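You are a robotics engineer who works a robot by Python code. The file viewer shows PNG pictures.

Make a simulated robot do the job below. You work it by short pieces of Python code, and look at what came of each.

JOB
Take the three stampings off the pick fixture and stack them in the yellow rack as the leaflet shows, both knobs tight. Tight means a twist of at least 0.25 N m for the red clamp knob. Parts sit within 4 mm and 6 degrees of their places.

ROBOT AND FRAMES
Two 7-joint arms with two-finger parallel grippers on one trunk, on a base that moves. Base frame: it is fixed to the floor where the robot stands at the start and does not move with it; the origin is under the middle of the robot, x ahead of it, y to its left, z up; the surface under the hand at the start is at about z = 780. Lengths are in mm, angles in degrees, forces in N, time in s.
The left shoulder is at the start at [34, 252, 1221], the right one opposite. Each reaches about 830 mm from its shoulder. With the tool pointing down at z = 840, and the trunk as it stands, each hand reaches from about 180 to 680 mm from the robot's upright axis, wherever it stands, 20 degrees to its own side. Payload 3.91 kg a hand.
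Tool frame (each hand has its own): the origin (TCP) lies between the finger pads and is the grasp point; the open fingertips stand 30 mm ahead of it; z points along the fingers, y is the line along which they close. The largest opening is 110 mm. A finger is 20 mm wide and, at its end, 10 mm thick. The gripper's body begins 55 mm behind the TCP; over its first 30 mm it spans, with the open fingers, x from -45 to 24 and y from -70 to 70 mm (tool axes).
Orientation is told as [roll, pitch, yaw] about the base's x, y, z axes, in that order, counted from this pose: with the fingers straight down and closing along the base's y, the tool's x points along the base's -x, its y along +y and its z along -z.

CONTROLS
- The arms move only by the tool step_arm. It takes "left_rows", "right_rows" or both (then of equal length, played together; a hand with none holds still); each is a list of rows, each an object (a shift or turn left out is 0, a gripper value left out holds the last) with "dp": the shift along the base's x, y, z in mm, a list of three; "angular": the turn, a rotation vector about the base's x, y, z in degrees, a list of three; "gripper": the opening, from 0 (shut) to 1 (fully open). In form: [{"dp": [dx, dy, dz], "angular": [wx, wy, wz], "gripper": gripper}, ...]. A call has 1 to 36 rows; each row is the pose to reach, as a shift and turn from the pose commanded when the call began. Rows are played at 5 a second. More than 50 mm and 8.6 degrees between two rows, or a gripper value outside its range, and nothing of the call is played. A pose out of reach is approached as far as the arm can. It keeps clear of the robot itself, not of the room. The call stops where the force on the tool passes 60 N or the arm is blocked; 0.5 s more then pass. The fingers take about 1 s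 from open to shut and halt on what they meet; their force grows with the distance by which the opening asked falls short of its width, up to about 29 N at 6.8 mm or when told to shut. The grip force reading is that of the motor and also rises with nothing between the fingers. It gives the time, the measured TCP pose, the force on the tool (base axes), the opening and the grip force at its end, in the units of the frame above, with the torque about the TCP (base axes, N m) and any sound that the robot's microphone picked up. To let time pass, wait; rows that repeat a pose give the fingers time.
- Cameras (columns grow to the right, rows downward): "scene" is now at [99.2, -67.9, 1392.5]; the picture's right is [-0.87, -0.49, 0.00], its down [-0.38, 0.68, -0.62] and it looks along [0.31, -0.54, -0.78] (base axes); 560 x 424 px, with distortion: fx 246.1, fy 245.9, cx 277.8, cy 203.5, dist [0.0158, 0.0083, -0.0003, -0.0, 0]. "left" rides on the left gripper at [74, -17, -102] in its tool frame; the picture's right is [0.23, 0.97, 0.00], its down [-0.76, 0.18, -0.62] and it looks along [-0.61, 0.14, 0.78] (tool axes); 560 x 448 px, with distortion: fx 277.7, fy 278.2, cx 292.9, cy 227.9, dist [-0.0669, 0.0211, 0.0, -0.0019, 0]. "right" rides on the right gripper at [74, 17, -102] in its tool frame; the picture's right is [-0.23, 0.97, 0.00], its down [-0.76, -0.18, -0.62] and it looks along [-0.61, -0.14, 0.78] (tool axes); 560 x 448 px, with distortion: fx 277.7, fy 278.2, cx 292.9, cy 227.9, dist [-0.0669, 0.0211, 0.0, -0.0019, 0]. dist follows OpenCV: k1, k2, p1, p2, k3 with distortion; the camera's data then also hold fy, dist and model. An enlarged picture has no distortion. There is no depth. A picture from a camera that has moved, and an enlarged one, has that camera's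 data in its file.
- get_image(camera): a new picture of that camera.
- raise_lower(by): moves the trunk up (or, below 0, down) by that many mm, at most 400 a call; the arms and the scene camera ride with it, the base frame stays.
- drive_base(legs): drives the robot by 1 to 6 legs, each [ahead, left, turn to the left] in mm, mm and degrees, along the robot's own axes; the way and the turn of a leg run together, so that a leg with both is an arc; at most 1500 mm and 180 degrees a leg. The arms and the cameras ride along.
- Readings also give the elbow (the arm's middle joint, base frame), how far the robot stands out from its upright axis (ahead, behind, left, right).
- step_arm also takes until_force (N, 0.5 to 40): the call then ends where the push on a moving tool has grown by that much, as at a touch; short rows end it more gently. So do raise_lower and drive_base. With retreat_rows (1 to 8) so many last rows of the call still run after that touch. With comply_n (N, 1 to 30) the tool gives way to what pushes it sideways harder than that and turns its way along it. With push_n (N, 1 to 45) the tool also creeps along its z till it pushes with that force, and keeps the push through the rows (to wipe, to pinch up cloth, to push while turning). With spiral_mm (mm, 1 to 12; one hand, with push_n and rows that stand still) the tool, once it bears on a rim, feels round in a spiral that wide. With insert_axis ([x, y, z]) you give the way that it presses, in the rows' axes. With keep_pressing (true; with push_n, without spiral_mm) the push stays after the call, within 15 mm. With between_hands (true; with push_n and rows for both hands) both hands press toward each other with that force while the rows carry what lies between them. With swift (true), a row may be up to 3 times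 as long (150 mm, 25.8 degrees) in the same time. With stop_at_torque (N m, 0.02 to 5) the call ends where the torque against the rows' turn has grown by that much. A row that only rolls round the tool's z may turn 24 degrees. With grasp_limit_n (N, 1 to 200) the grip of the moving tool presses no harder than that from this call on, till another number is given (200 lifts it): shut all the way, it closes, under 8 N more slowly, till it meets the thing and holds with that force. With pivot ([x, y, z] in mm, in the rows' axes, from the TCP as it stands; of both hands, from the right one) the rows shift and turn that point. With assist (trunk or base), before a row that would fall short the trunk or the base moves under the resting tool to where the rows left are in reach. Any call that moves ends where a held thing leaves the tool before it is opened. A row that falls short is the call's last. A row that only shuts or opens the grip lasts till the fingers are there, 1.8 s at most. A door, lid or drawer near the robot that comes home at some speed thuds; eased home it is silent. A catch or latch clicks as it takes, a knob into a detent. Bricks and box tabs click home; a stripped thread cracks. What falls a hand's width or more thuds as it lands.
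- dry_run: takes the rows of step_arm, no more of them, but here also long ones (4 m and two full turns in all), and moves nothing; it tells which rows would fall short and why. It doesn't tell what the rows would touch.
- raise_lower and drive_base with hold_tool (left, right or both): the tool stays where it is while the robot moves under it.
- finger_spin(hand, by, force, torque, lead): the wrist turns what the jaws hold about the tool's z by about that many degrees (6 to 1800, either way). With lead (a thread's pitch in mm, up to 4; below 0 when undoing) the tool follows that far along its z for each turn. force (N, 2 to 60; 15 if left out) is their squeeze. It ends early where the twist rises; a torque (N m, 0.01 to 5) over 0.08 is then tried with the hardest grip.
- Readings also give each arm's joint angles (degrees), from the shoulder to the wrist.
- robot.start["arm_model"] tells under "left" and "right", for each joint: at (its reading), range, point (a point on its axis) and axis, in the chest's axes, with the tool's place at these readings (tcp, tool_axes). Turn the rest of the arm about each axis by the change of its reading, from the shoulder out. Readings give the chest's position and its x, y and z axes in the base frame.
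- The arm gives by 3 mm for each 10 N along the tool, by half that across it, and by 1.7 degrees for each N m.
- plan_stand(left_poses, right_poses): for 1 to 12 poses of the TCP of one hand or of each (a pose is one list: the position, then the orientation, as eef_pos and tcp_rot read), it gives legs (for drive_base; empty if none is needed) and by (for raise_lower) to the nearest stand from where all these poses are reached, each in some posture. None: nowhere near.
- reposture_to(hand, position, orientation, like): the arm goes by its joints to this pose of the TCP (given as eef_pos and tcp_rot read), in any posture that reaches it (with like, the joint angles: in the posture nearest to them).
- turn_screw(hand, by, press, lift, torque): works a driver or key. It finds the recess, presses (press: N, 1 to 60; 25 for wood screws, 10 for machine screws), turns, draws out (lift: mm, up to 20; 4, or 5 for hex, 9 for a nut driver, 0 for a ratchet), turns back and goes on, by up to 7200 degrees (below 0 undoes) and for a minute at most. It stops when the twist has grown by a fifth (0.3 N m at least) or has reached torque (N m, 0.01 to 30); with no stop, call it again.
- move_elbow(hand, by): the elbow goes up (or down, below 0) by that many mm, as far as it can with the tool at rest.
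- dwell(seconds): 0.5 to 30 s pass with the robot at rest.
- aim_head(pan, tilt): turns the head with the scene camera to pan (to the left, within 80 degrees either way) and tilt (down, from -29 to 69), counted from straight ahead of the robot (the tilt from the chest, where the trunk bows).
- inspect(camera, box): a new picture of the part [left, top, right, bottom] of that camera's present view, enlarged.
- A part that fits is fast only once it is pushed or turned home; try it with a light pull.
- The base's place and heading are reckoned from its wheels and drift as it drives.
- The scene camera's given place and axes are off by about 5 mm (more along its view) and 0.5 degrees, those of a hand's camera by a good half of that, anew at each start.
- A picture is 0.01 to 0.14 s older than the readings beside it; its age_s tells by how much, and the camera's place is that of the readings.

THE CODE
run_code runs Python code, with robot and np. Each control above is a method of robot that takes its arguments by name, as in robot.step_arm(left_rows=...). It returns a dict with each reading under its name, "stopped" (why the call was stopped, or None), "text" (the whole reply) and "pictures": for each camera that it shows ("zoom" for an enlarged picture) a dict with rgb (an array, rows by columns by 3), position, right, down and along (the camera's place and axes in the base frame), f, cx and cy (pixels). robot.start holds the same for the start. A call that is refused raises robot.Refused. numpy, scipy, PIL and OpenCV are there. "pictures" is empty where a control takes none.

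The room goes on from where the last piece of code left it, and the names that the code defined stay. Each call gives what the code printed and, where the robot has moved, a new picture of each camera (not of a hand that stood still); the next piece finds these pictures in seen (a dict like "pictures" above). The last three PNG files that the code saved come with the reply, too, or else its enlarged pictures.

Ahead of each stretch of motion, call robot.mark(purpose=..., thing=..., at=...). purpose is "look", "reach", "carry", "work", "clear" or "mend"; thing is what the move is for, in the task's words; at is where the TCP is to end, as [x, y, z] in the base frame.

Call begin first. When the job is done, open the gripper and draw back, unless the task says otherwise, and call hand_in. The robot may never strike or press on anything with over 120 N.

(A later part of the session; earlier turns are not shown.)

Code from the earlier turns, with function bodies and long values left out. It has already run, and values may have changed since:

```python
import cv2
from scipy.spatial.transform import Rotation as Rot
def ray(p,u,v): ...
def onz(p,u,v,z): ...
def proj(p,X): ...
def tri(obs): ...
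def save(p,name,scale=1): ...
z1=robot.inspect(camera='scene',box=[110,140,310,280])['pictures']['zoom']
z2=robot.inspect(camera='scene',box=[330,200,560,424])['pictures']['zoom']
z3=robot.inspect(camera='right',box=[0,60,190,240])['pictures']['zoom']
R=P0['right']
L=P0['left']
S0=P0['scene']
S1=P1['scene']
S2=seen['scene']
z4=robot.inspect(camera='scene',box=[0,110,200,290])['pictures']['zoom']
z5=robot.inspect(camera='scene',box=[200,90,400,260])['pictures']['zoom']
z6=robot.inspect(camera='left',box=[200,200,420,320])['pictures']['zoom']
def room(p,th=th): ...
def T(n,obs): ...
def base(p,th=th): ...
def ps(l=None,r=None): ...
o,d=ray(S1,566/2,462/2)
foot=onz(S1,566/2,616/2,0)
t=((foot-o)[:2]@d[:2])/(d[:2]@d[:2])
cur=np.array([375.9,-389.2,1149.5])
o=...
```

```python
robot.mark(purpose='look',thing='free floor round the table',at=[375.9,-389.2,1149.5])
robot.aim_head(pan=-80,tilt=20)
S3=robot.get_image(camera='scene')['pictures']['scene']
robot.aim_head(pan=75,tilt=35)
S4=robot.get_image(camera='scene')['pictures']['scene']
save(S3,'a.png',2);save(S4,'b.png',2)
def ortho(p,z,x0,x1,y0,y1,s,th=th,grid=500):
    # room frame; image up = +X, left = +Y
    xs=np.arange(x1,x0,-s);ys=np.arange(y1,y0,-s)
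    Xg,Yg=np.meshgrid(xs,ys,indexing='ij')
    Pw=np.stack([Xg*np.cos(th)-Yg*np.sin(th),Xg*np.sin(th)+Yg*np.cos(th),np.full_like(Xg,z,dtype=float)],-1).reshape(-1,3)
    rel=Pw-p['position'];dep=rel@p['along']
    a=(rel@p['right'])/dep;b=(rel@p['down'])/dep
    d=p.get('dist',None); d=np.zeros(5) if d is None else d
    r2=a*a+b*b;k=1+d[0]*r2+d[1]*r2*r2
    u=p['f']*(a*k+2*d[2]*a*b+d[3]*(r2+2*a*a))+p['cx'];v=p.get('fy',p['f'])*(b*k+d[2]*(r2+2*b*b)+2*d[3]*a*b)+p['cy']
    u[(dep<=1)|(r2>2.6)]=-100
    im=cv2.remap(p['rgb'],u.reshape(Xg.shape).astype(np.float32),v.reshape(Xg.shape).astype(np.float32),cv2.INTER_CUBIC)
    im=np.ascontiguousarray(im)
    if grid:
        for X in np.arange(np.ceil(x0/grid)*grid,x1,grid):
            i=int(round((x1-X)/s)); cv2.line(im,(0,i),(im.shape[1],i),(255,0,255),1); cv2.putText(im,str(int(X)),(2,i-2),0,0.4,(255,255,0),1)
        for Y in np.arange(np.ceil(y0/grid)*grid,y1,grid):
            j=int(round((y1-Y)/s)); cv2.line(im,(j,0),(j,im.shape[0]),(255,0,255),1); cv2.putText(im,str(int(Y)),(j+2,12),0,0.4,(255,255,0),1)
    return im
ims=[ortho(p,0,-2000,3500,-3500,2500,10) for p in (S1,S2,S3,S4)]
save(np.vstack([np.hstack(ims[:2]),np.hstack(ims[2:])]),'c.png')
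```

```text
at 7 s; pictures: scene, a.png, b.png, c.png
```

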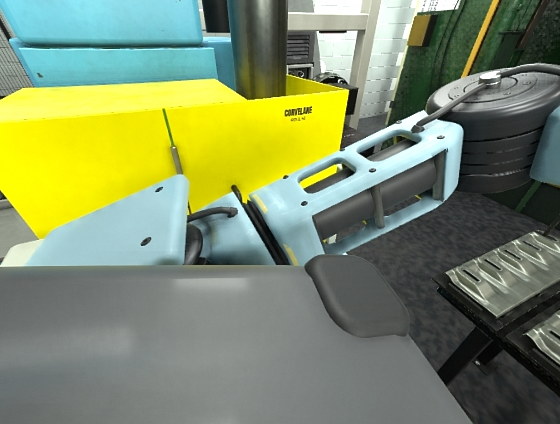

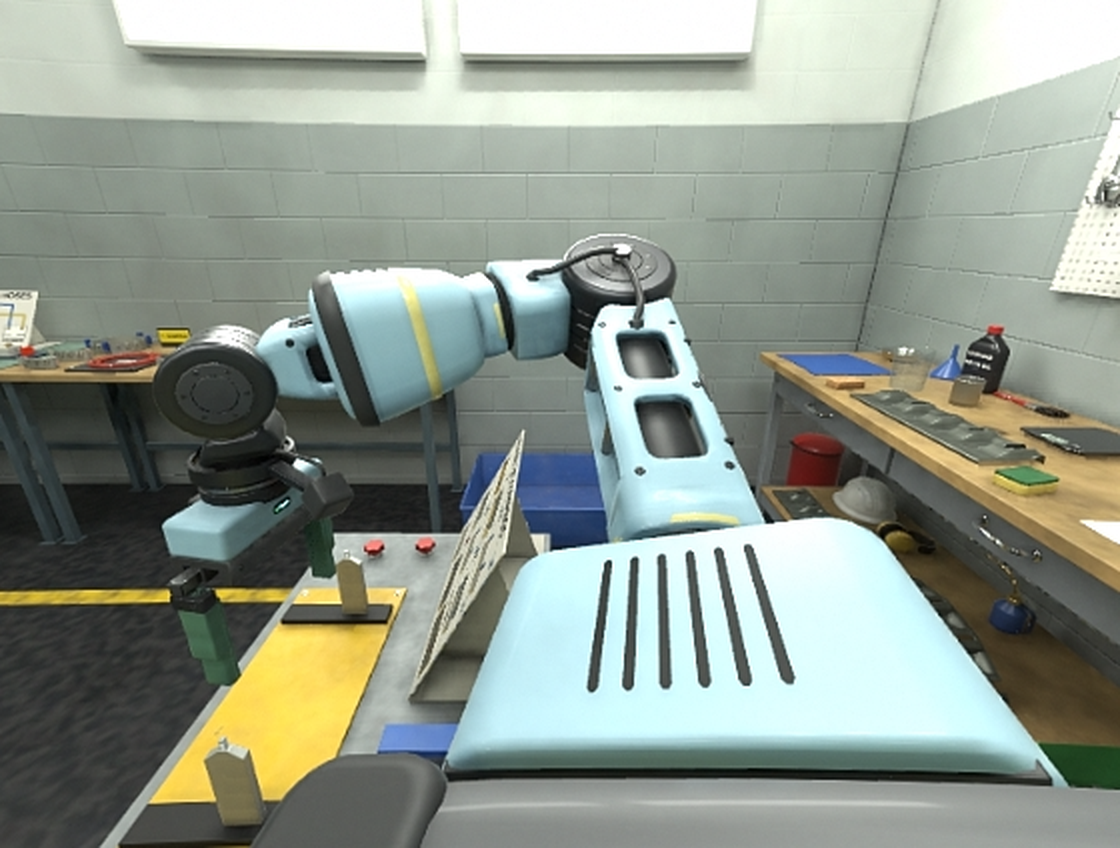

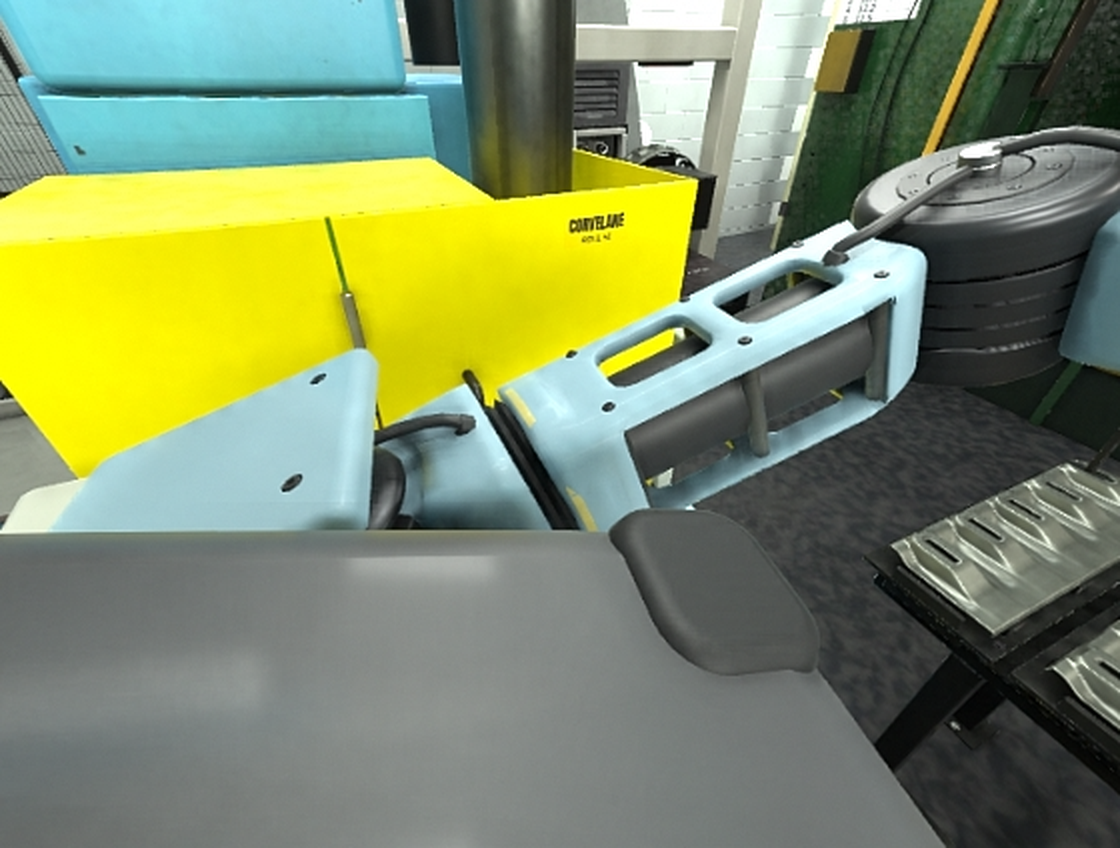

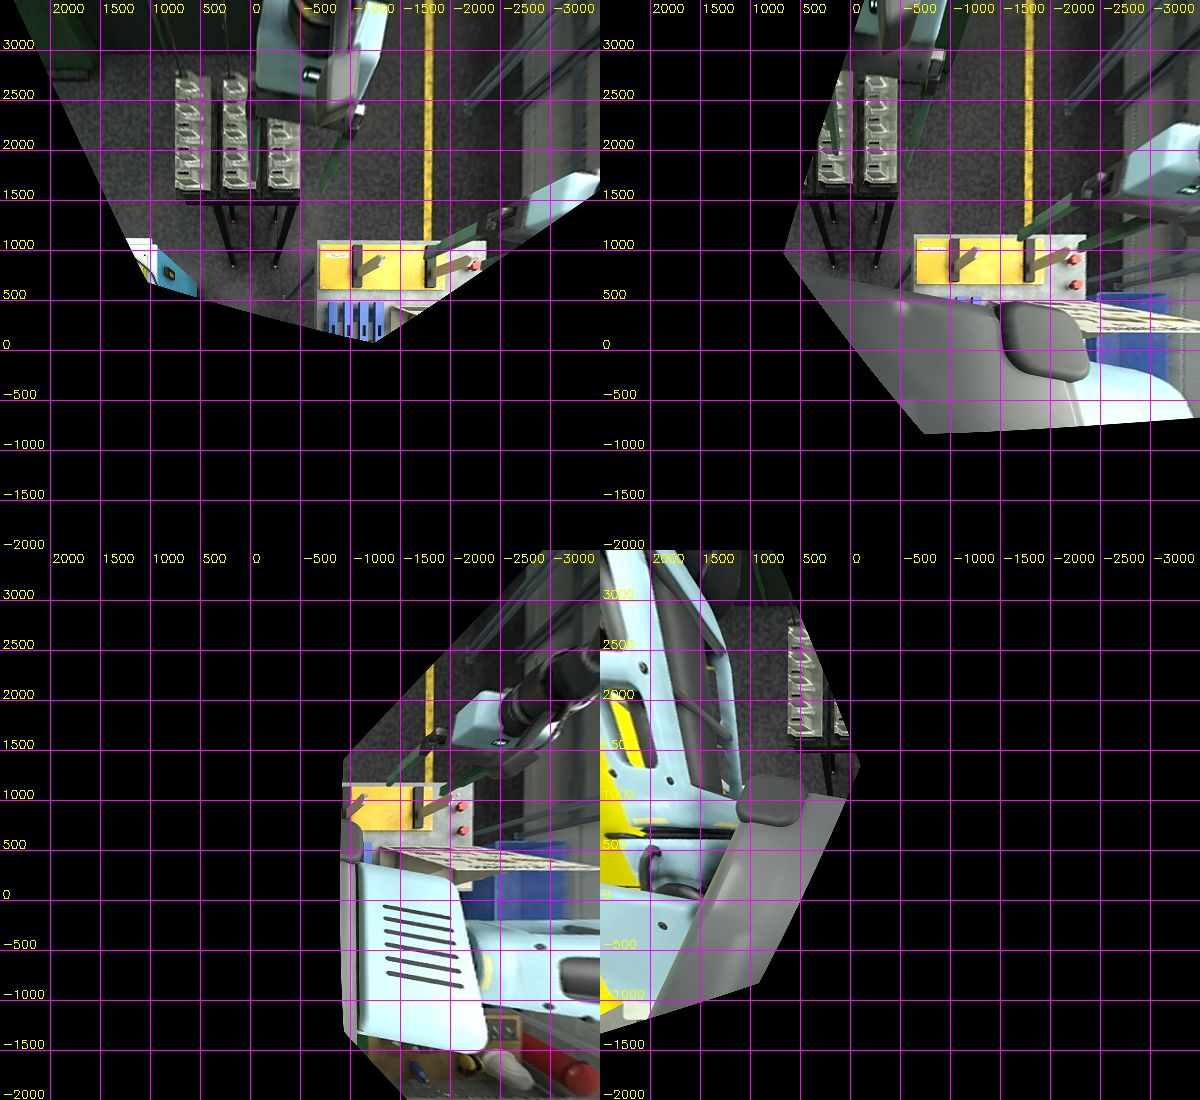

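```python
for z in (800,850,900,950):
    print(z,[room(onz(S3,u/2,v/2,z)) for u,v in [(765,355),(1120,565),(940,460),(862,350)]])
print('table far corners',[room(onz(S3,u/2,v/2,772)) for u,v in [(550,535),(335,533),(103,847)]])
print('wall base',[room(onz(S3,u/2,v/2,0)) for u,v in [(200,483),(440,487),(60,543),(440,532),(765,512)]])
print('bin',[room(onz(S3,u/2,v/2,300)) for u,v in [(478,455),(462,505),(600,505),(595,455)]])
za=robot.inspect(camera='scene',box=[0,0,280,212])['pictures']['zoom']
save(S3['rgb'][150:400,340:560],'a.png',4)
save(S3['rgb'][200:400,130:340],'b.png',4)
save(ortho(S3,772,-1200,800,-2000,-200,2.5,grid=200),'c.png')
```

```text
800 [array([-1058.8, -2686. ,   800. ]), array([-1060.6,  -951.5,   800. ]), array([-1058.8, -1419. ,   800. ]), array([-1633.7, -2794.6,   800. ])]
850 [array([ -971.6, -2485. ,   850. ]), array([-973.3, -885.7,  850. ]), array([ -971.6, -1316.7,   850. ]), array([-1501.7, -2585.2,   850. ])]
900 [array([ -884.4, -2284. ,   900. ]), array([-886. , -819.9,  900. ]), array([ -884.4, -1214.5,   900. ]), array([-1369.7, -2375.8,   900. ])]
950 [array([ -797.2, -2083. ,   950. ]), array([-798.6, -754.1,  950. ]), array([ -797.2, -1112.3,   950. ]), array([-1237.7, -2166.3,   950. ])]
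table far corners [array([   73.7, -1079. ,   772. ]), array([  574.4, -1088.4,   772. ]), array([ 574.5, -483.5,  772. ])]
wall base [array([ 2183.4, -2740.2,     0. ]), array([  745.4, -2684.4,     0. ]), array([ 2438.6, -2157. ,     0. ]), array([  643.7, -2226. ,     0. ]), array([-1066.3, -2414.9,     0. ])]
bin [array([  476.4, -2493.9,   300. ]), array([  471.2, -1988.5,   300. ]), array([ -133.4, -1988.5,   300. ]), array([ -149.3, -2494.1,   300. ])]
at 7 s; pictures: a.png, b.png, c.png
```

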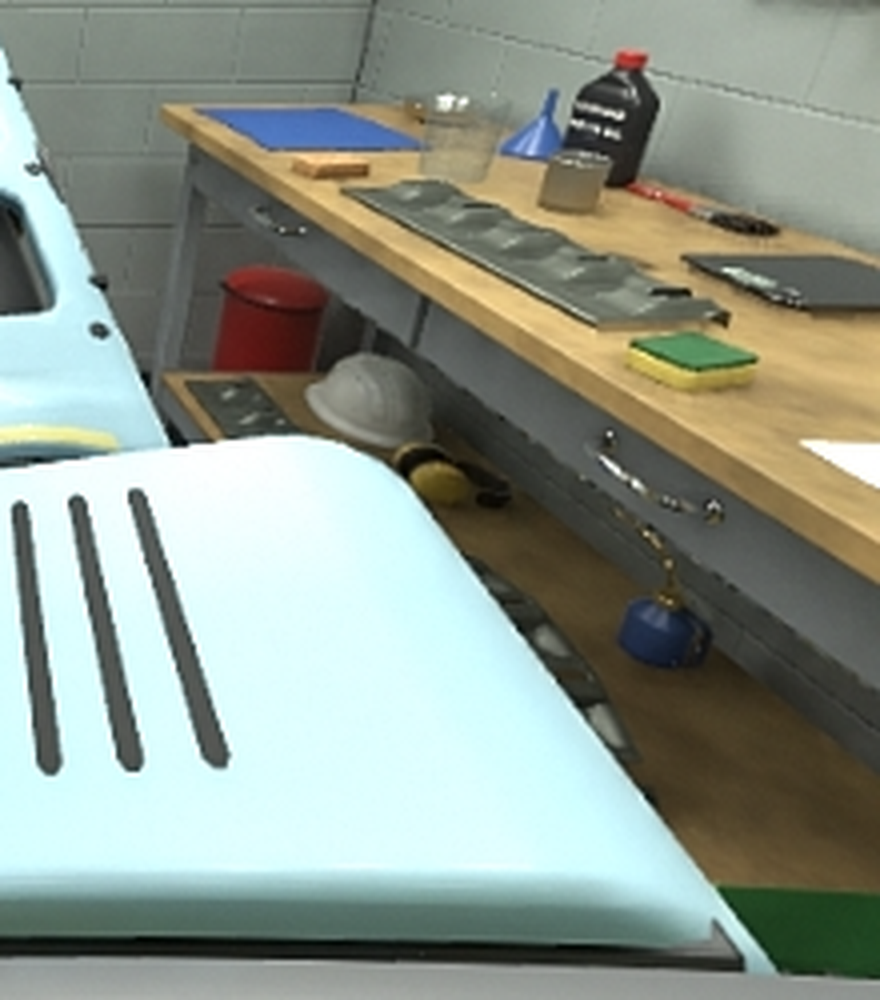

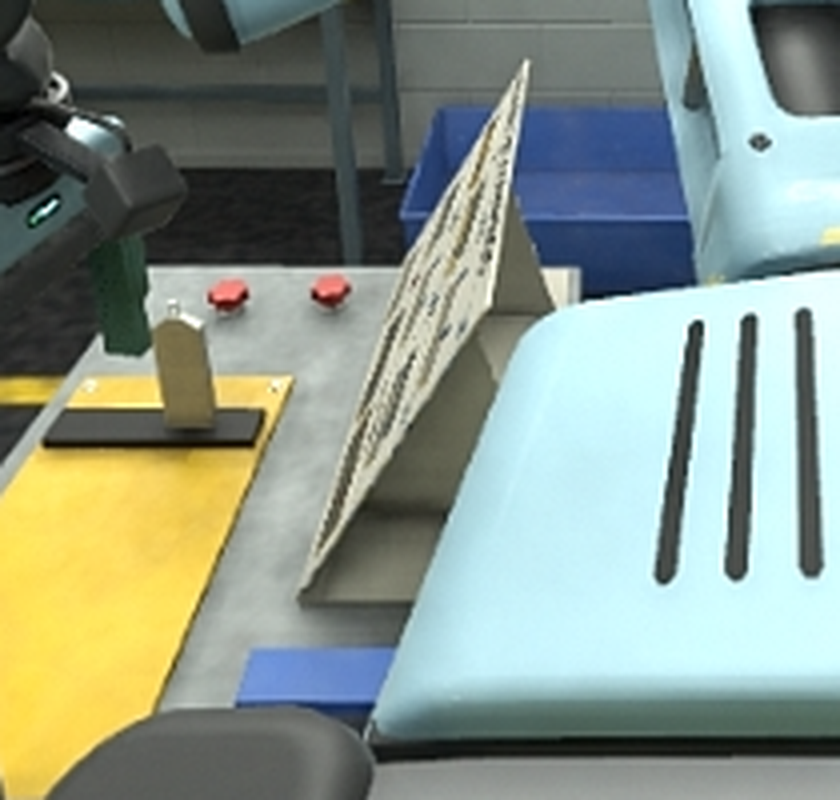

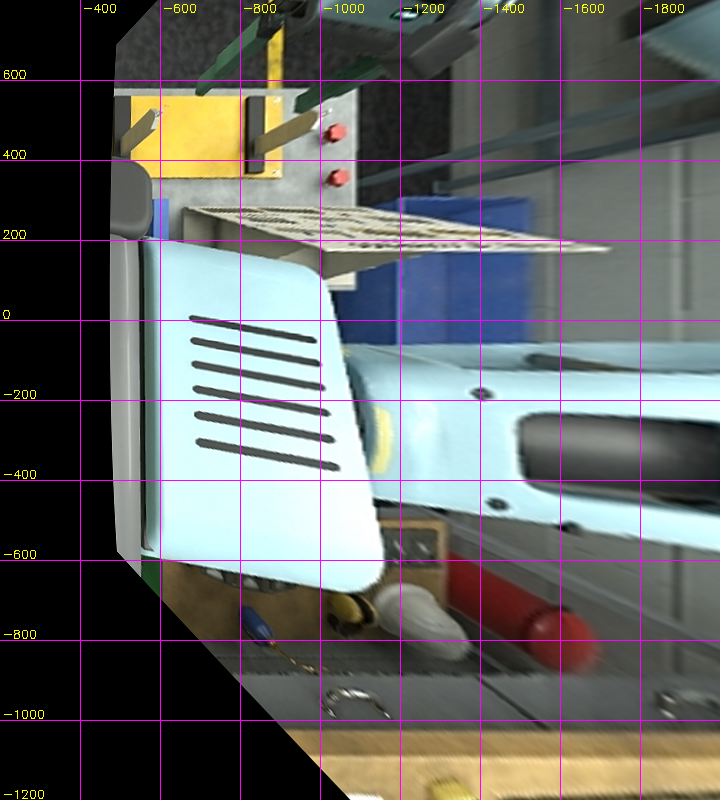

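```python
zb=robot.inspect(camera='scene',box=[420,210,560,330])['pictures']['zoom']
zc=robot.inspect(camera='right',box=[0,50,110,150])['pictures']['zoom']
zd=robot.inspect(camera='right',box=[70,70,180,160])['pictures']['zoom']
ze=robot.inspect(camera='right',box=[0,120,110,210])['pictures']['zoom']
T('leaflet top near',[(S3,(130+490/4),(200+305/4)),(R,1,52)])
T('leaflet top far',[(S3,(130+527/4),(200+60/4)),(S2,474,69),(S0,361,55)])
T('leaflet bottom near',[(S3,(130+302/4),(200+597/4)),(R,174,114),(z2,424,230)])
save(zb,'a.png',2)
```

```text
leaflet top near [ 257.7 -628.7 1004.3] room [ 144.6 -663.9 1004.3] [25.4 25.4]
leaflet top far [  305.3 -1010.6  1047. ] room [  125.2 -1048.3  1047. ] [2.4 2.  0.7]
leaflet bottom near [ 389.3 -598.7  772.4] room [ 279.4 -657.2  772.4] [2.2 1.5 0.8]
at 7 s; pictures: a.png
```

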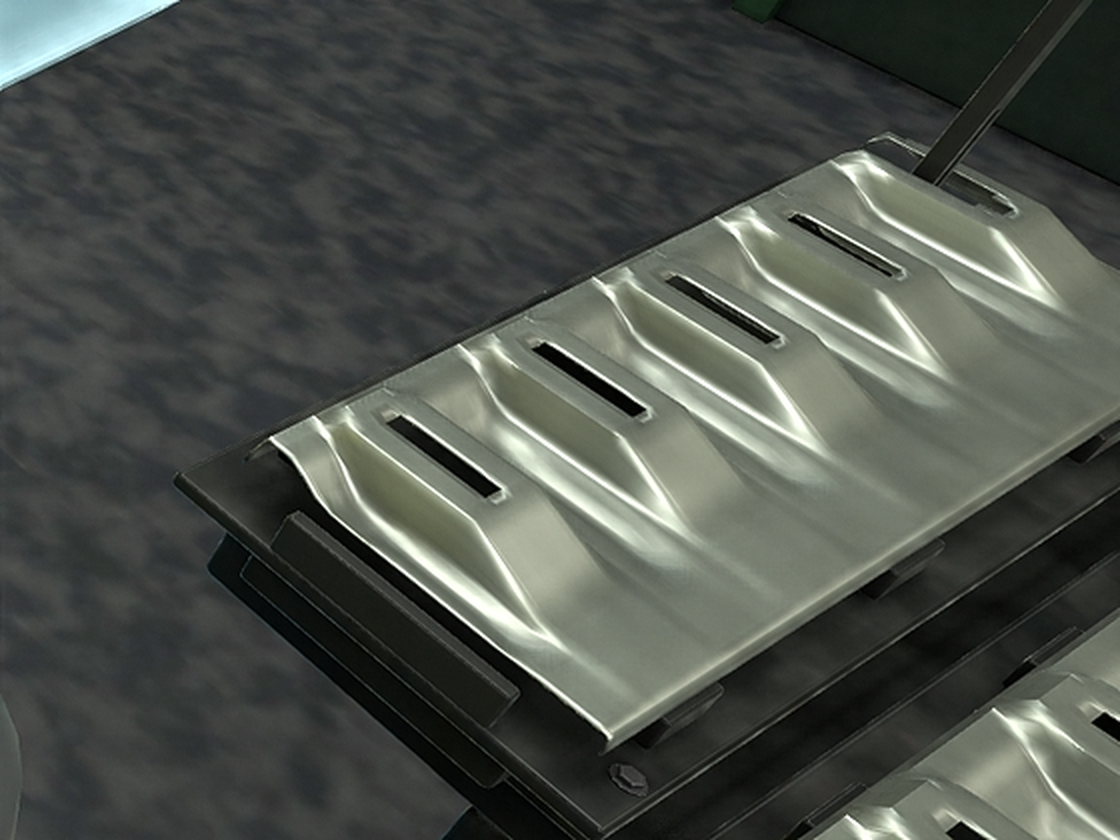

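```python
def sample(p,Pw):
    sh=Pw.shape[:-1]; rel=Pw.reshape(-1,3)-p['position'];dep=rel@p['along']
    a=(rel@p['right'])/dep;b=(rel@p['down'])/dep
    d=p.get('dist',None); d=np.zeros(5) if d is None else d
    r2=a*a+b*b;k=1+d[0]*r2+d[1]*r2*r2
    u=p['f']*(a*k+2*d[2]*a*b+d[3]*(r2+2*a*a))+p['cx'];v=p.get('fy',p['f'])*(b*k+d[2]*(r2+2*b*b)+2*d[3]*a*b)+p['cy']
    u[(dep<=1)|(r2>2.6)]=-100
    return np.ascontiguousarray(cv2.remap(p['rgb'],u.reshape(sh).astype(np.float32),v.reshape(sh).astype(np.float32),cv2.INTER_CUBIC))
def leaf(ps_,s=0.4):
    A=base([280,-1080,772]);ex=base([0,1,0]);up=base([-155,0,275]);up=up/np.linalg.norm(up)
    a,b=np.meshgrid(np.arange(0,450,s),np.arange(340,-10,-s))
    Pw=A+a[...,None]*ex+b[...,None]*up
    out=None
    for p in ps_:
        im=sample(p,Pw)
        if out is None: out=im
        else:
            m=cv2.erode((im.sum(-1)>0).astype(np.uint8),np.ones((5,5)))>0; out[m]=im[m]
    return out
save(leaf([R,z3,zc,zd,ze]),'a.png')
save(leaf([S3]),'b.png')
save(np.hstack([ortho(z1,730,750,1450,-350,450,1.3,grid=100),ortho(zb,730,750,1450,-350,450,1.3,grid=100)]),'c.png')
```

```text
at 7 s; pictures: a.png, b.png, c.png
```

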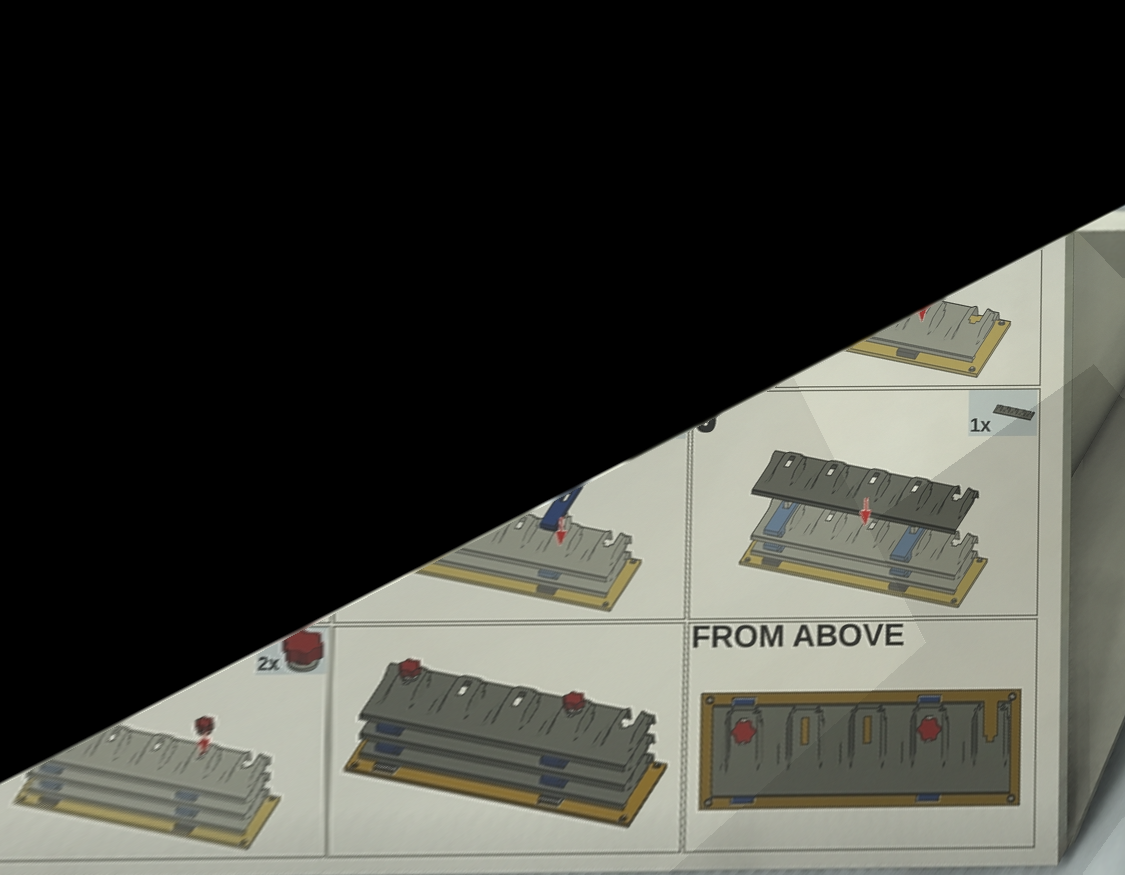

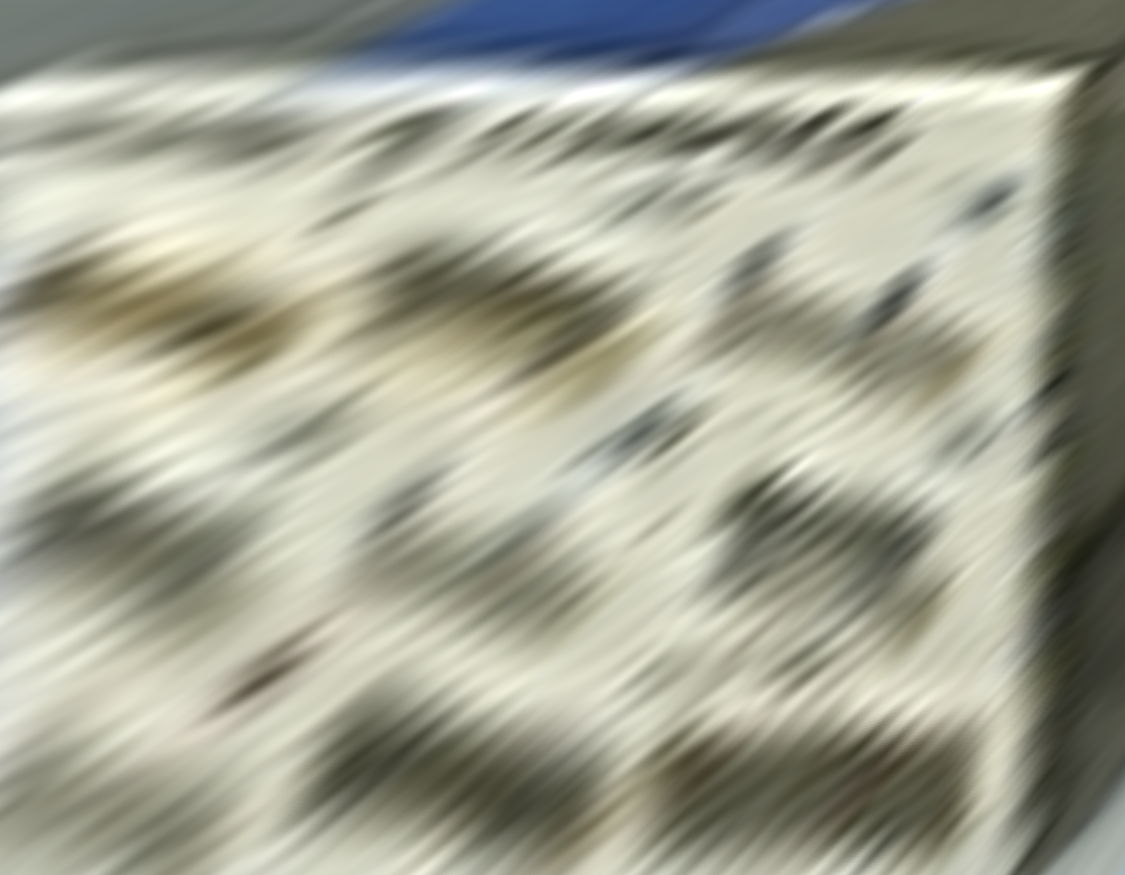

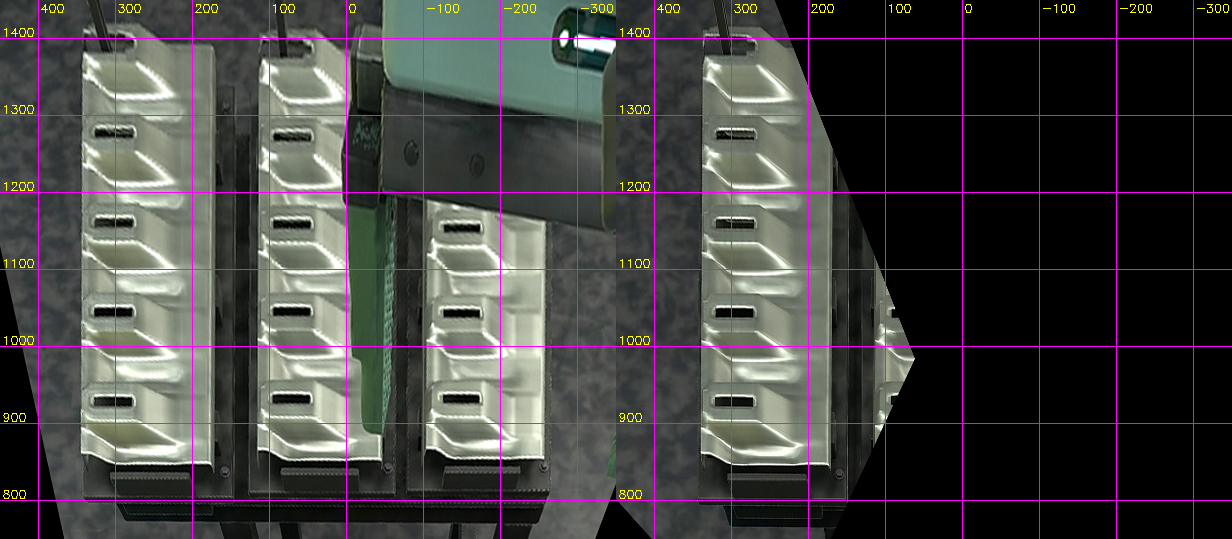

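```python
robot.mark(purpose='look',thing='floor before the pick fixture',at=[375.9,-389.2,1149.5])
robot.aim_head(pan=0,tilt=62)
S5=robot.get_image(camera='scene')['pictures']['scene']
save(S5,'a.png',2)
print(S5['position'],S5['along']*100)
```

```text
[ 127.    -0.1 1379.2] [ 47.   -0.1 -88.3]
at 9 s; pictures: scene, a.png
```

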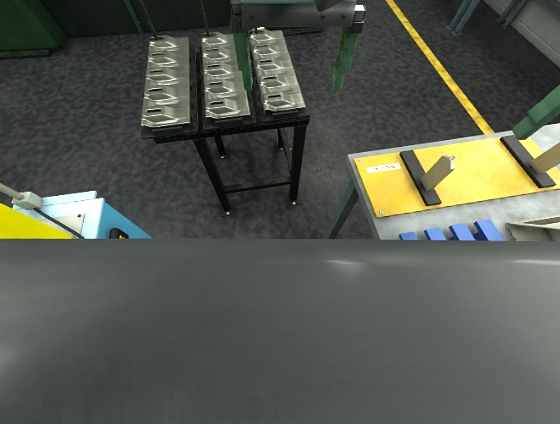

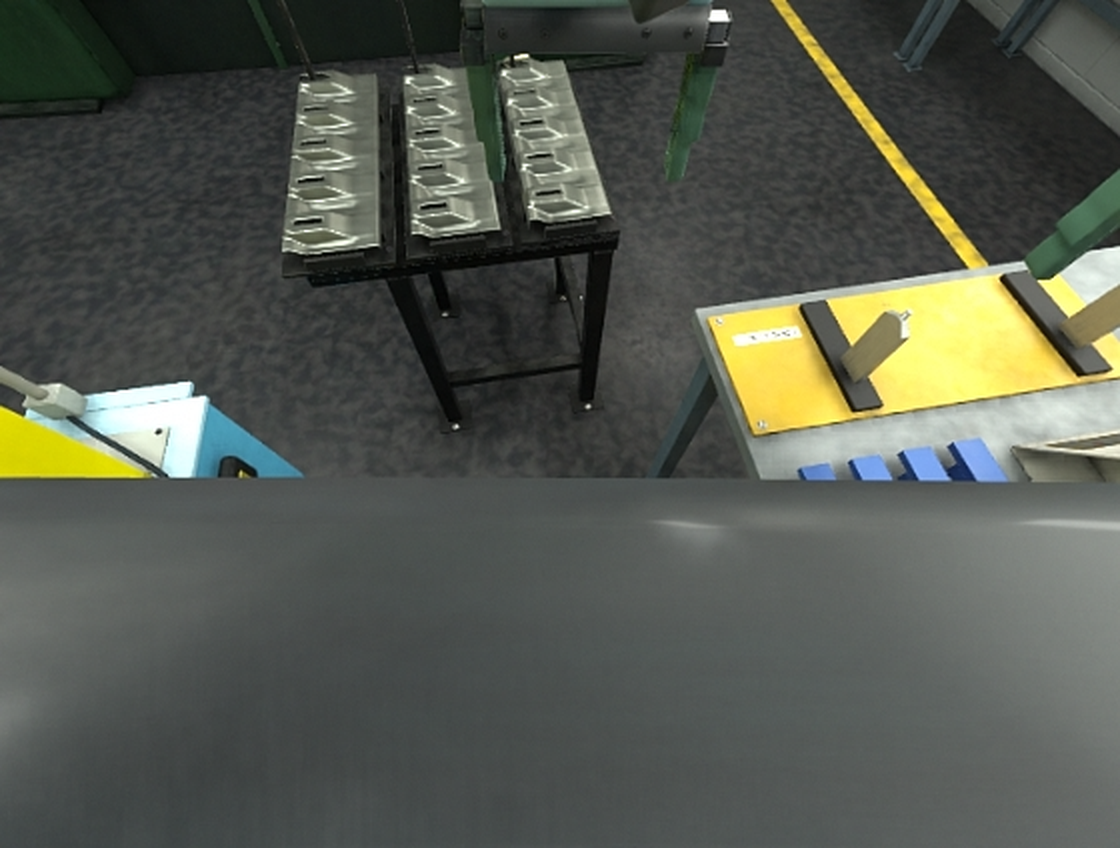

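```python
zf=robot.inspect(camera='scene',box=[130,0,320,145])['pictures']['zoom']
zg=robot.inspect(camera='scene',box=[135,0,295,70])['pictures']['zoom']
save(zf,'a.png',2);save(zg,'b.png',2)
zh=robot.inspect(camera='scene',box=[390,135,480,215])['pictures']['zoom']
save(zh,'c.png',2)
AM=robot.start['arm_model']
def fk(h,q,allp=False):
    m=AM[h];Rm=np.eye(3);t=np.zeros(3);pts=[];axs=[]
    for i in range(7):
        a=np.array(m['axis'][i]);a=a/np.linalg.norm(a);p=np.array(m['point'][i])
        pts.append(Rm@p+t);axs.append(Rm@a)
        Ri=Rot.from_rotvec(a*np.radians(q[i]-m['at'][i])).as_matrix()
        t=Rm@(p-Ri@p)+t;Rm=Rm@Ri
    P=Rm@np.array(m['tcp'])+t;A=Rm@np.array(m['tool_axes']).T
    return (P,A,np.array(pts),np.array(axs)) if allp else (P,A)
R0=np.diag([-1.,1,-1])
def rmat(rpy): return Rot.from_euler('xyz',rpy,degrees=True).as_matrix()@R0
def rpy(M): return Rot.from_matrix(M@R0.T).as_euler('xyz',degrees=True)
C=np.array(robot.start['chest axes']).T;cp=np.array(robot.start['chest position'])
for h in('left','right'):
    P,A=fk(h,robot.start[h+'_joint angles']);print(C@P+cp,rpy(C@A))
    for q in ([0,0,0,2,0,0,0],[0,90,0,2,0,0,0],[90,0,0,2,0,0,0]):
        P,A,pts,_=fk(h,q,True);print(q,P,pts[3],pts[5],np.linalg.norm(pts[5]-pts[1]))
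```

```text
[ 431.7  -16.2 1185.9] [ 0.  -0.   0.1]
[0, 0, 0, 2, 0, 0, 0] [  37.4  252.1 -830.7] [  49.9  252.1 -332.8] [  30.7  252.1 -640.8] 640.9036836303699
[0, 90, 0, 2, 0, 0, 0] [  37.4 1082.7    0.1] [ 49.9 584.8   0.1] [ 30.7 892.8   0.1] 640.9036836303696
[90, 0, 0, 2, 0, 0, 0] [850.7 252.1  17.4] [352.8 252.1  29.9] [660.8 252.1  10.7] 640.9036836303696
[ 376.  -388.  1148.7] [ 0.  -0.   0.1]
[0, 0, 0, 2, 0, 0, 0] [  37.5 -252.  -830.8] [  50.  -252.  -332.8] [  30.8 -251.9 -641. ] 641.0420644910745
[0, 90, 0, 2, 0, 0, 0] [   37.5 -1082.8    -0. ] [  50.  -584.8    0. ] [  30.8 -893.    -0.1] 641.0420644910744
[90, 0, 0, 2, 0, 0, 0] [ 850.8 -252.    17.5] [ 352.8 -252.    30. ] [ 661.  -251.9   10.8] 641.0420644910744
at 9 s; pictures: a.png, b.png, c.png
```

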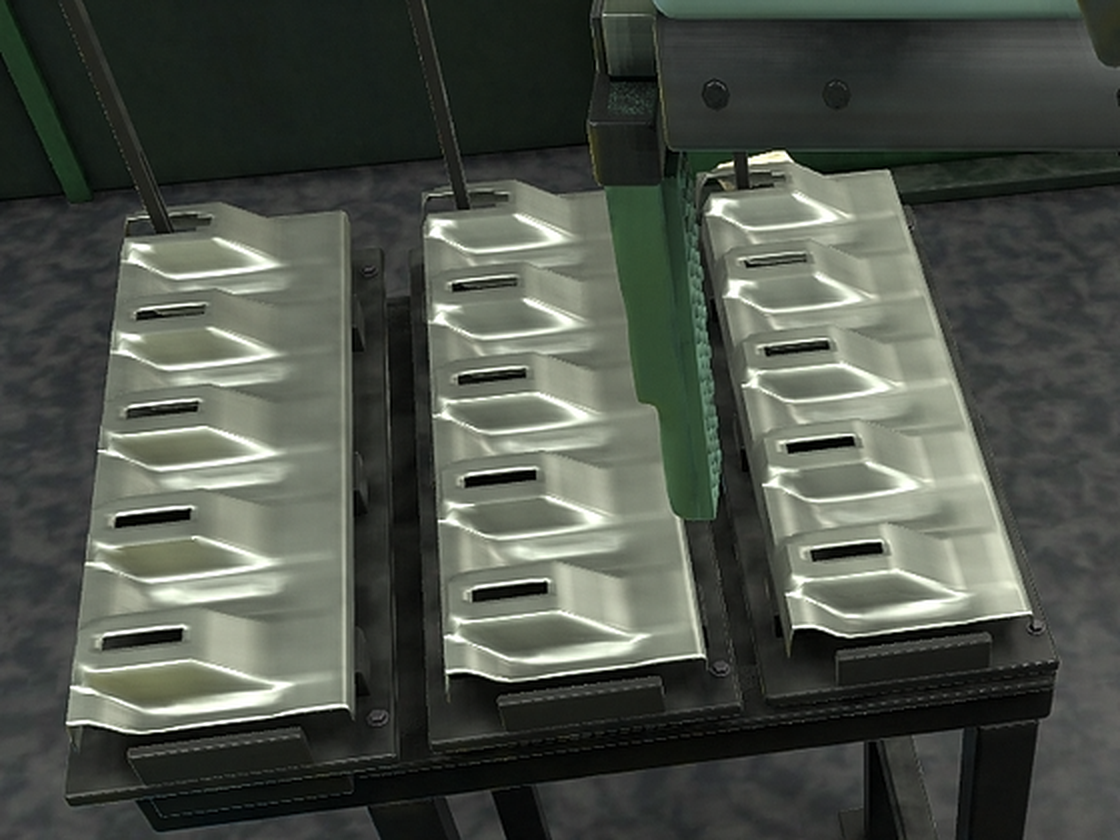

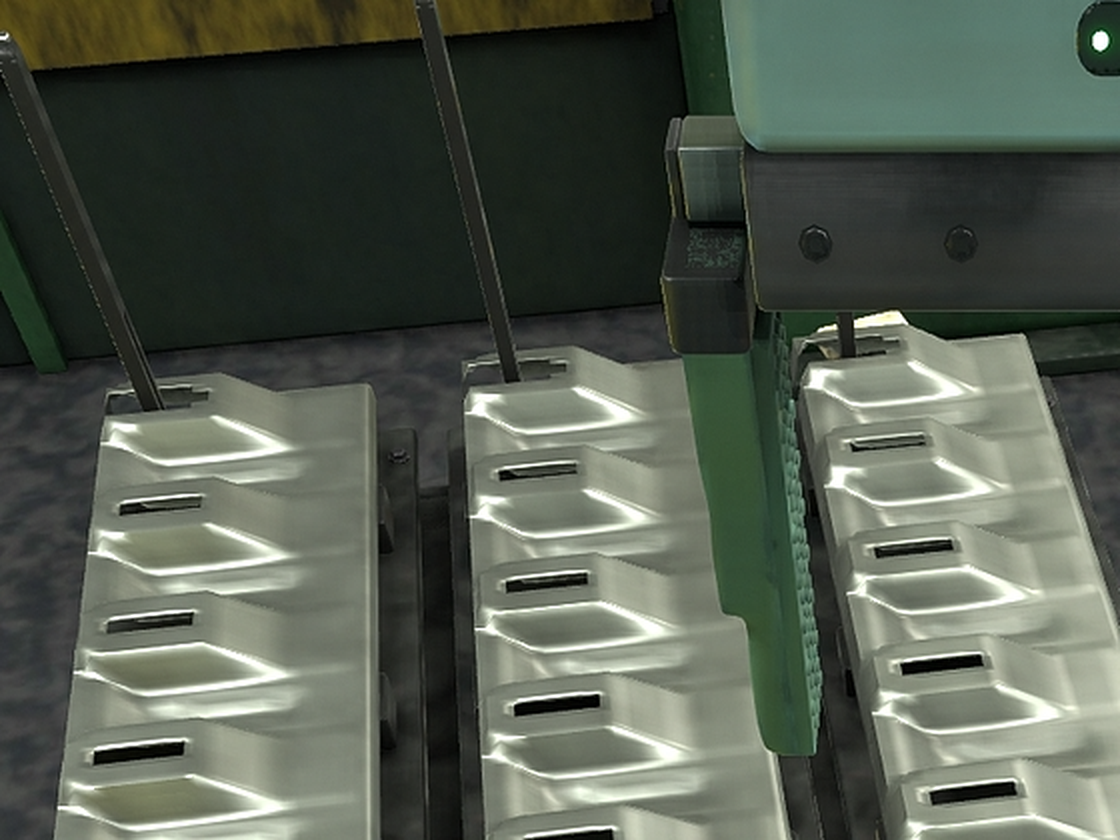

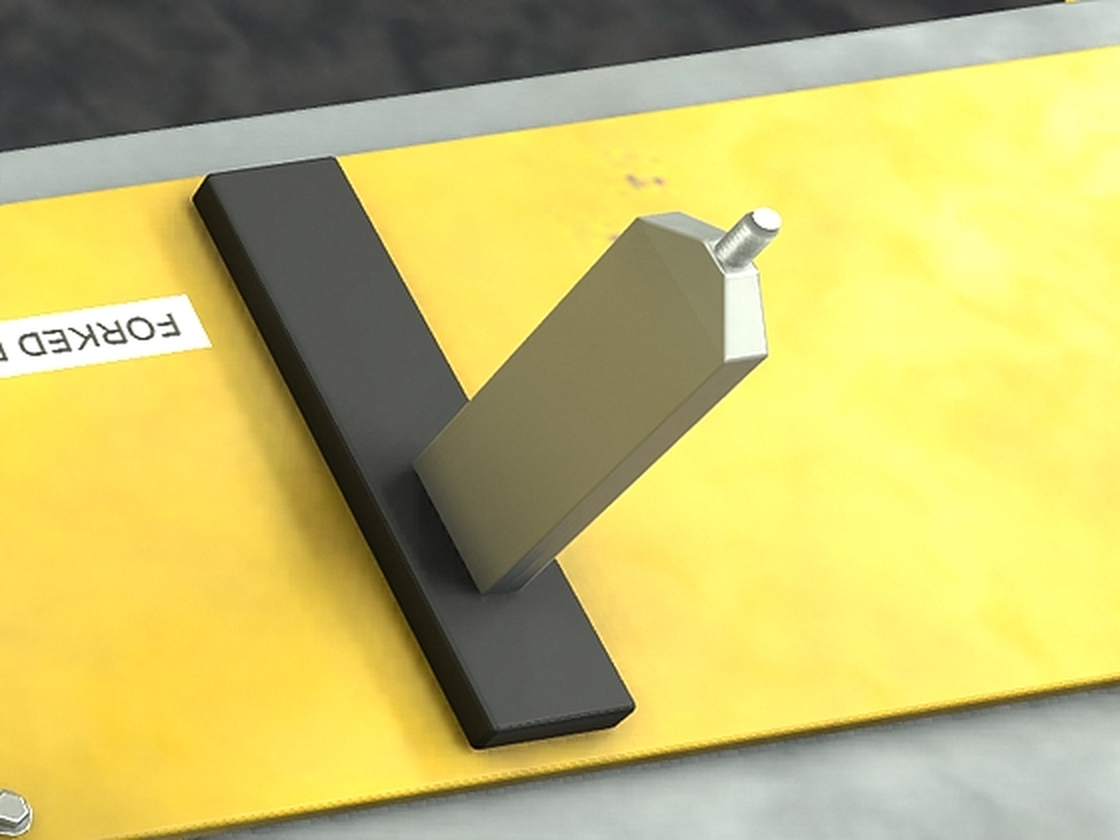

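```python
def Rz(d): return Rot.from_euler('z',d,degrees=True).as_matrix()
def Ry(d): return Rot.from_euler('y',d,degrees=True).as_matrix()
def Rx(d): return Rot.from_euler('x',d,degrees=True).as_matrix()
LIM=np.array(AM['right']['range'],float)
def fkf(h,q):
    m=AMn[h];Rm=np.eye(3);t=np.zeros(3);pts=np.zeros((7,3));axs=np.zeros((7,3))
    for i in range(7):
        a=m['a'][i];p=m['p'][i]
        pts[i]=Rm@p+t;axs[i]=Rm@a
        an=np.radians(q[i]-m['at'][i]);K=m['K'][i]
        Ri=np.eye(3)+np.sin(an)*K+(1-np.cos(an))*m['K2'][i]
        t=Rm@(p-Ri@p)+t;Rm=Rm@Ri
    return Rm@m['tcp']+t,Rm@m['T'],pts,axs
AMn={}
for h in AM:
    a=np.array(AM[h]['axis']);a/=np.linalg.norm(a,axis=1)[:,None]
    K=[np.array([[0,-v[2],v[1]],[v[2],0,-v[0]],[-v[1],v[0],0]]) for v in a]
    AMn[h]=dict(a=a,p=np.array(AM[h]['point']),at=np.array(AM[h]['at']),K=K,K2=[k@k for k in K],tcp=np.array(AM[h]['tcp']),T=np.array(AM[h]['tool_axes']).T)
def ik(h,P,A,q0,it=80,center=0.05):
    q=np.array(q0,float);mid=LIM.mean(1);half=(LIM[:,1]-LIM[:,0])/2
    for k in range(it):
        p,a,pts,axs=fkf(h,q)
        e=np.r_[P-p,200*Rot.from_matrix(A@a.T).as_rotvec()]
        J=np.vstack([np.cross(axs,p-pts).T,200*axs.T])
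        Jp=J.T@np.linalg.inv(J@J.T+25*np.eye(6))
        x=(q-mid)/half
        dq=np.degrees(Jp@e)+((np.eye(7)-Jp@J)@(-x**5*center*200) if k<it-12 else 0)
        n=np.abs(dq).max()
        if n>12:dq*=12/n
        q=np.clip(q+dq,LIM[:,0],LIM[:,1])
    p,a,pts,axs=fkf(h,q)
    return q,np.linalg.norm(P-p)+200*np.linalg.norm(Rot.from_matrix(A@a.T).as_rotvec()),pts
rng=np.random.default_rng(0)
def tochest(Proom,Aroom,stand,cpos=(14.4,0,1225.4),pitch=16.2):
    Rb=Rz(stand[2]);Cc=Rb@Ry(pitch);o=np.array([stand[0],stand[1],0])+Rb@np.array(cpos)
    return Cc.T@(np.array(Proom,float)-o),Cc.T@Aroom,Cc,o
def sols(h,Proom,Aroom,stand,cpos=(14.4,0,1225.4),pitch=16.2,n=8):
    P,A,Cc,o=tochest(Proom,Aroom,stand,cpos,pitch);out=[]
    for k in range(n):
        q0=AM[h]['at'] if k==0 else rng.uniform(LIM[:,0]*0.8,LIM[:,1]*0.8)
        q,e,pts=ik(h,P,A,q0)
        if e<2:
            mg=np.minimum(q-LIM[:,0],LIM[:,1]-q).min();out.append((mg,q,Cc@pts[3]+o))
    out.sort(key=lambda x:-x[0]);return out
tests={'R':([1050,-150,780],-90),'M':([1050,60,790],-90),'L':([1050,275,800],-90),'rack hi':([432,-650,970],0),'rack lo':([432,-650,830],0),'far':([480,-812,960],0),'near':([480,-488,960],0),'near lo':([480,-488,850],0),'sp1':([200,-370,830],0),'sp4':([200,-575,830],0),'sp1 hi':([200,-370,950],0)}
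for stand in [(450,15,0)]:
  for n,(P,y) in tests.items():
    s_=sols('right',P,Rz(y)@R0,stand,cpos=(60,0,1075))
    print(stand,n,[(round(m),np.round(q),np.round(e)) for m,q,e in s_[:2]])
```

```text
(450, 15, 0) R [(35, array([ 99.,  28., -96.,  77., -95.,  80., -39.]), array([ 835., -364., 1027.])), (34, array([ 98.,  28., -94.,  77., -96.,  81., -39.]), array([ 834., -365., 1022.]))]
(450, 15, 0) M [(17, array([101.,  -6., -99.,  50., -89.,  80., -34.]), array([ 855., -173., 1033.]))]
(450, 15, 0) L []
(450, 15, 0) rack hi [(30, array([135.,  48.,  68., 106.,  72.,  85.,  23.]), array([ 702., -502., 1178.])), (1, array([ -65.,   30.,  108.,  106.,   89., -114.,  -46.]), array([ 257., -428., 1036.]))]
(450, 15, 0) rack lo [(17, array([  -1.,  130., -104.,  108.,   50.,   37.,   37.]), array([ 579., -512., 1253.])), (13, array([ -53.,   24.,   88.,  108., -106.,  102.,  130.]), array([ 258., -401.,  964.]))]
(450, 15, 0) far [(24, array([135.,  63.,  71.,  61.,  76.,  91.,  54.]), array([ 636., -546., 1139.])), (21, array([ 85., 126., -78.,  61., 104., -91., -64.]), array([ 371., -523., 1138.]))]
(450, 15, 0) near [(2, array([131.,  28.,  67., 142.,  69.,  79.,   8.]), array([ 777., -420., 1198.]))]
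(450, 15, 0) near lo [(0, array([-15., 145., -97., 144.,  83.,  35.,   2.]), array([ 657., -453., 1290.])), (0, array([ -56.,   11.,   87.,  144.,   80., -104.,  -26.]), array([ 224., -330.,  970.]))]
(450, 15, 0) sp1 [(21, array([114., 100.,  91., 123.,  96.,  84., -44.]), array([ 441., -559., 1057.])), (21, array([ -44.,   79., -113.,  123.,   98.,   88.,  -43.]), array([ 444., -558., 1035.]))]
(450, 15, 0) sp4 [(10, array([ -56.,    1.,   99.,   96.,   73., -101.,  -87.]), array([ 211., -270.,  971.])), (10, array([ -56.,    1.,   99.,   96.,   73., -101.,  -87.]), array([ 211., -270.,  971.]))]
(450, 15, 0) sp1 hi [(15, array([ 102.,  101.,   81.,  122.,  -98., -100.,  136.]), array([ 437., -558., 1081.])), (12, array([112., 101.,  70., 122.,  83., 103., -44.]), array([ 435., -558., 1070.]))]
at 9 s; pictures: none, as the robot has not moved
```

```python
robot.mark(purpose='reach',thing='first stamping',at=[375.9,-389.2,1000])
r=robot.raise_lower(by=-150)
print(r['text'])
```

```text
time: 11.6
left_eef_pos: [431.5, -15.8, 1038.2]
left_tcp_rot: [-0.2, -0.1, 0.0]
left_wrist_force: [-0.6, -1.1, -0.1]
left_torque: [0.01, -0.02, 0.0]
left_width: 109.9
left_grip_force: 0.1
left_joint angles: [125.7, 6.3, -64.7, 95.7, 96.3, -114.9, 91.6]
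left_elbow: [407.4, 263.4, 1096.0]
right_eef_pos: [375.2, -389.7, 1000.5]
right_tcp_rot: [0.1, -0.2, -0.2]
right_wrist_force: [-0.3, -1.0, -0.7]
right_torque: [-0.01, 0.02, 0.0]
right_width: 110.1
right_grip_force: 0.0
right_joint angles: [28.1, 112.9, 16.3, 124.4, 115.2, -86.1, 37.7]
right_elbow: [115.9, -555.4, 1197.2]
trunk travel left (down, up): [-325.0, 189.0]
robot x, y, heading: [2.4, -3.1, -0.0]
stands out: [490.0, 312.0, 325.0, 635.0]
chest position: [60.6, -0.2, 1073.1]
chest axes: [[0.8458, -0.0001, -0.5335], [0.0, 1.0, -0.0001], [0.5335, 0.0, 0.8458]]
head pan, tilt: [-0.1, 62.0]
at 12 s; pictures: scene, right, left
```

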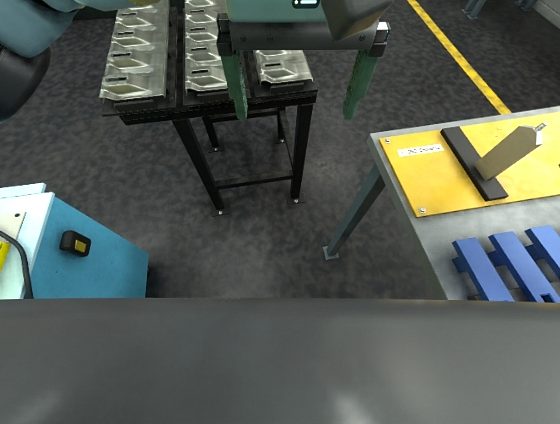

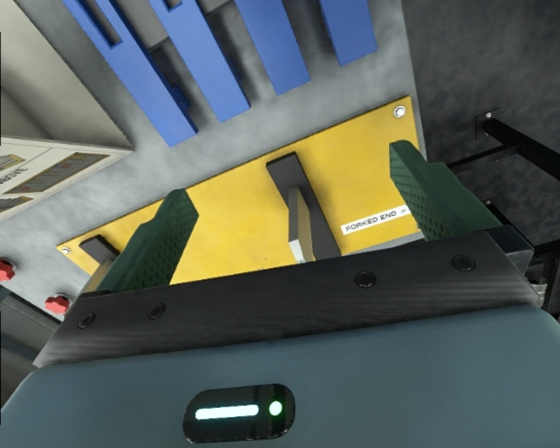

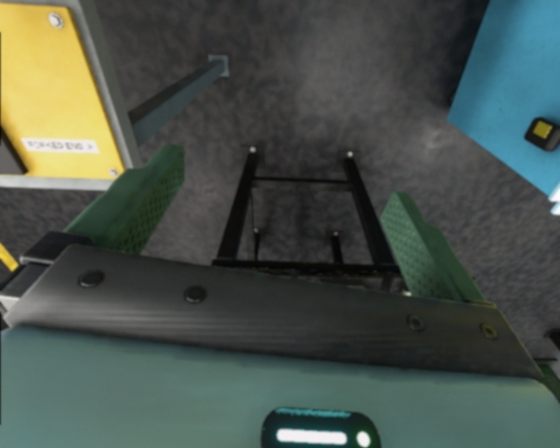

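```python
P6=dict(seen);R6=P6['right'];L6=P6['left'];S6=P6['scene']
zs1=robot.inspect(camera='right',box=[60,0,250,160])['pictures']['zoom']
zs2=robot.inspect(camera='right',box=[200,0,430,160])['pictures']['zoom']
zs3=robot.inspect(camera='right',box=[0,230,110,330])['pictures']['zoom']
zs4=robot.inspect(camera='scene',box=[430,200,560,310])['pictures']['zoom']
robot.mark(purpose='look',thing='way round the table',at=[375.2,-389.7,1000.5])
robot.aim_head(pan=80,tilt=20)
S7=robot.get_image(camera='scene')['pictures']['scene']
save(S7,'a.png',2)
save(np.hstack([cv2.resize(zs1['rgb'],(560,470)),cv2.resize(zs4['rgb'],(560,470))]),'b.png')
save(zs3,'c.png')
print(S7['position'],S7['along']*100,S7['right']*100)
```

```text
[ 155.3   94.9 1270.2] [ 16.2  92.5 -34.4] [ 98.5 -17.2   0. ]
at 14 s; pictures: scene, a.png, b.png, c.png
```

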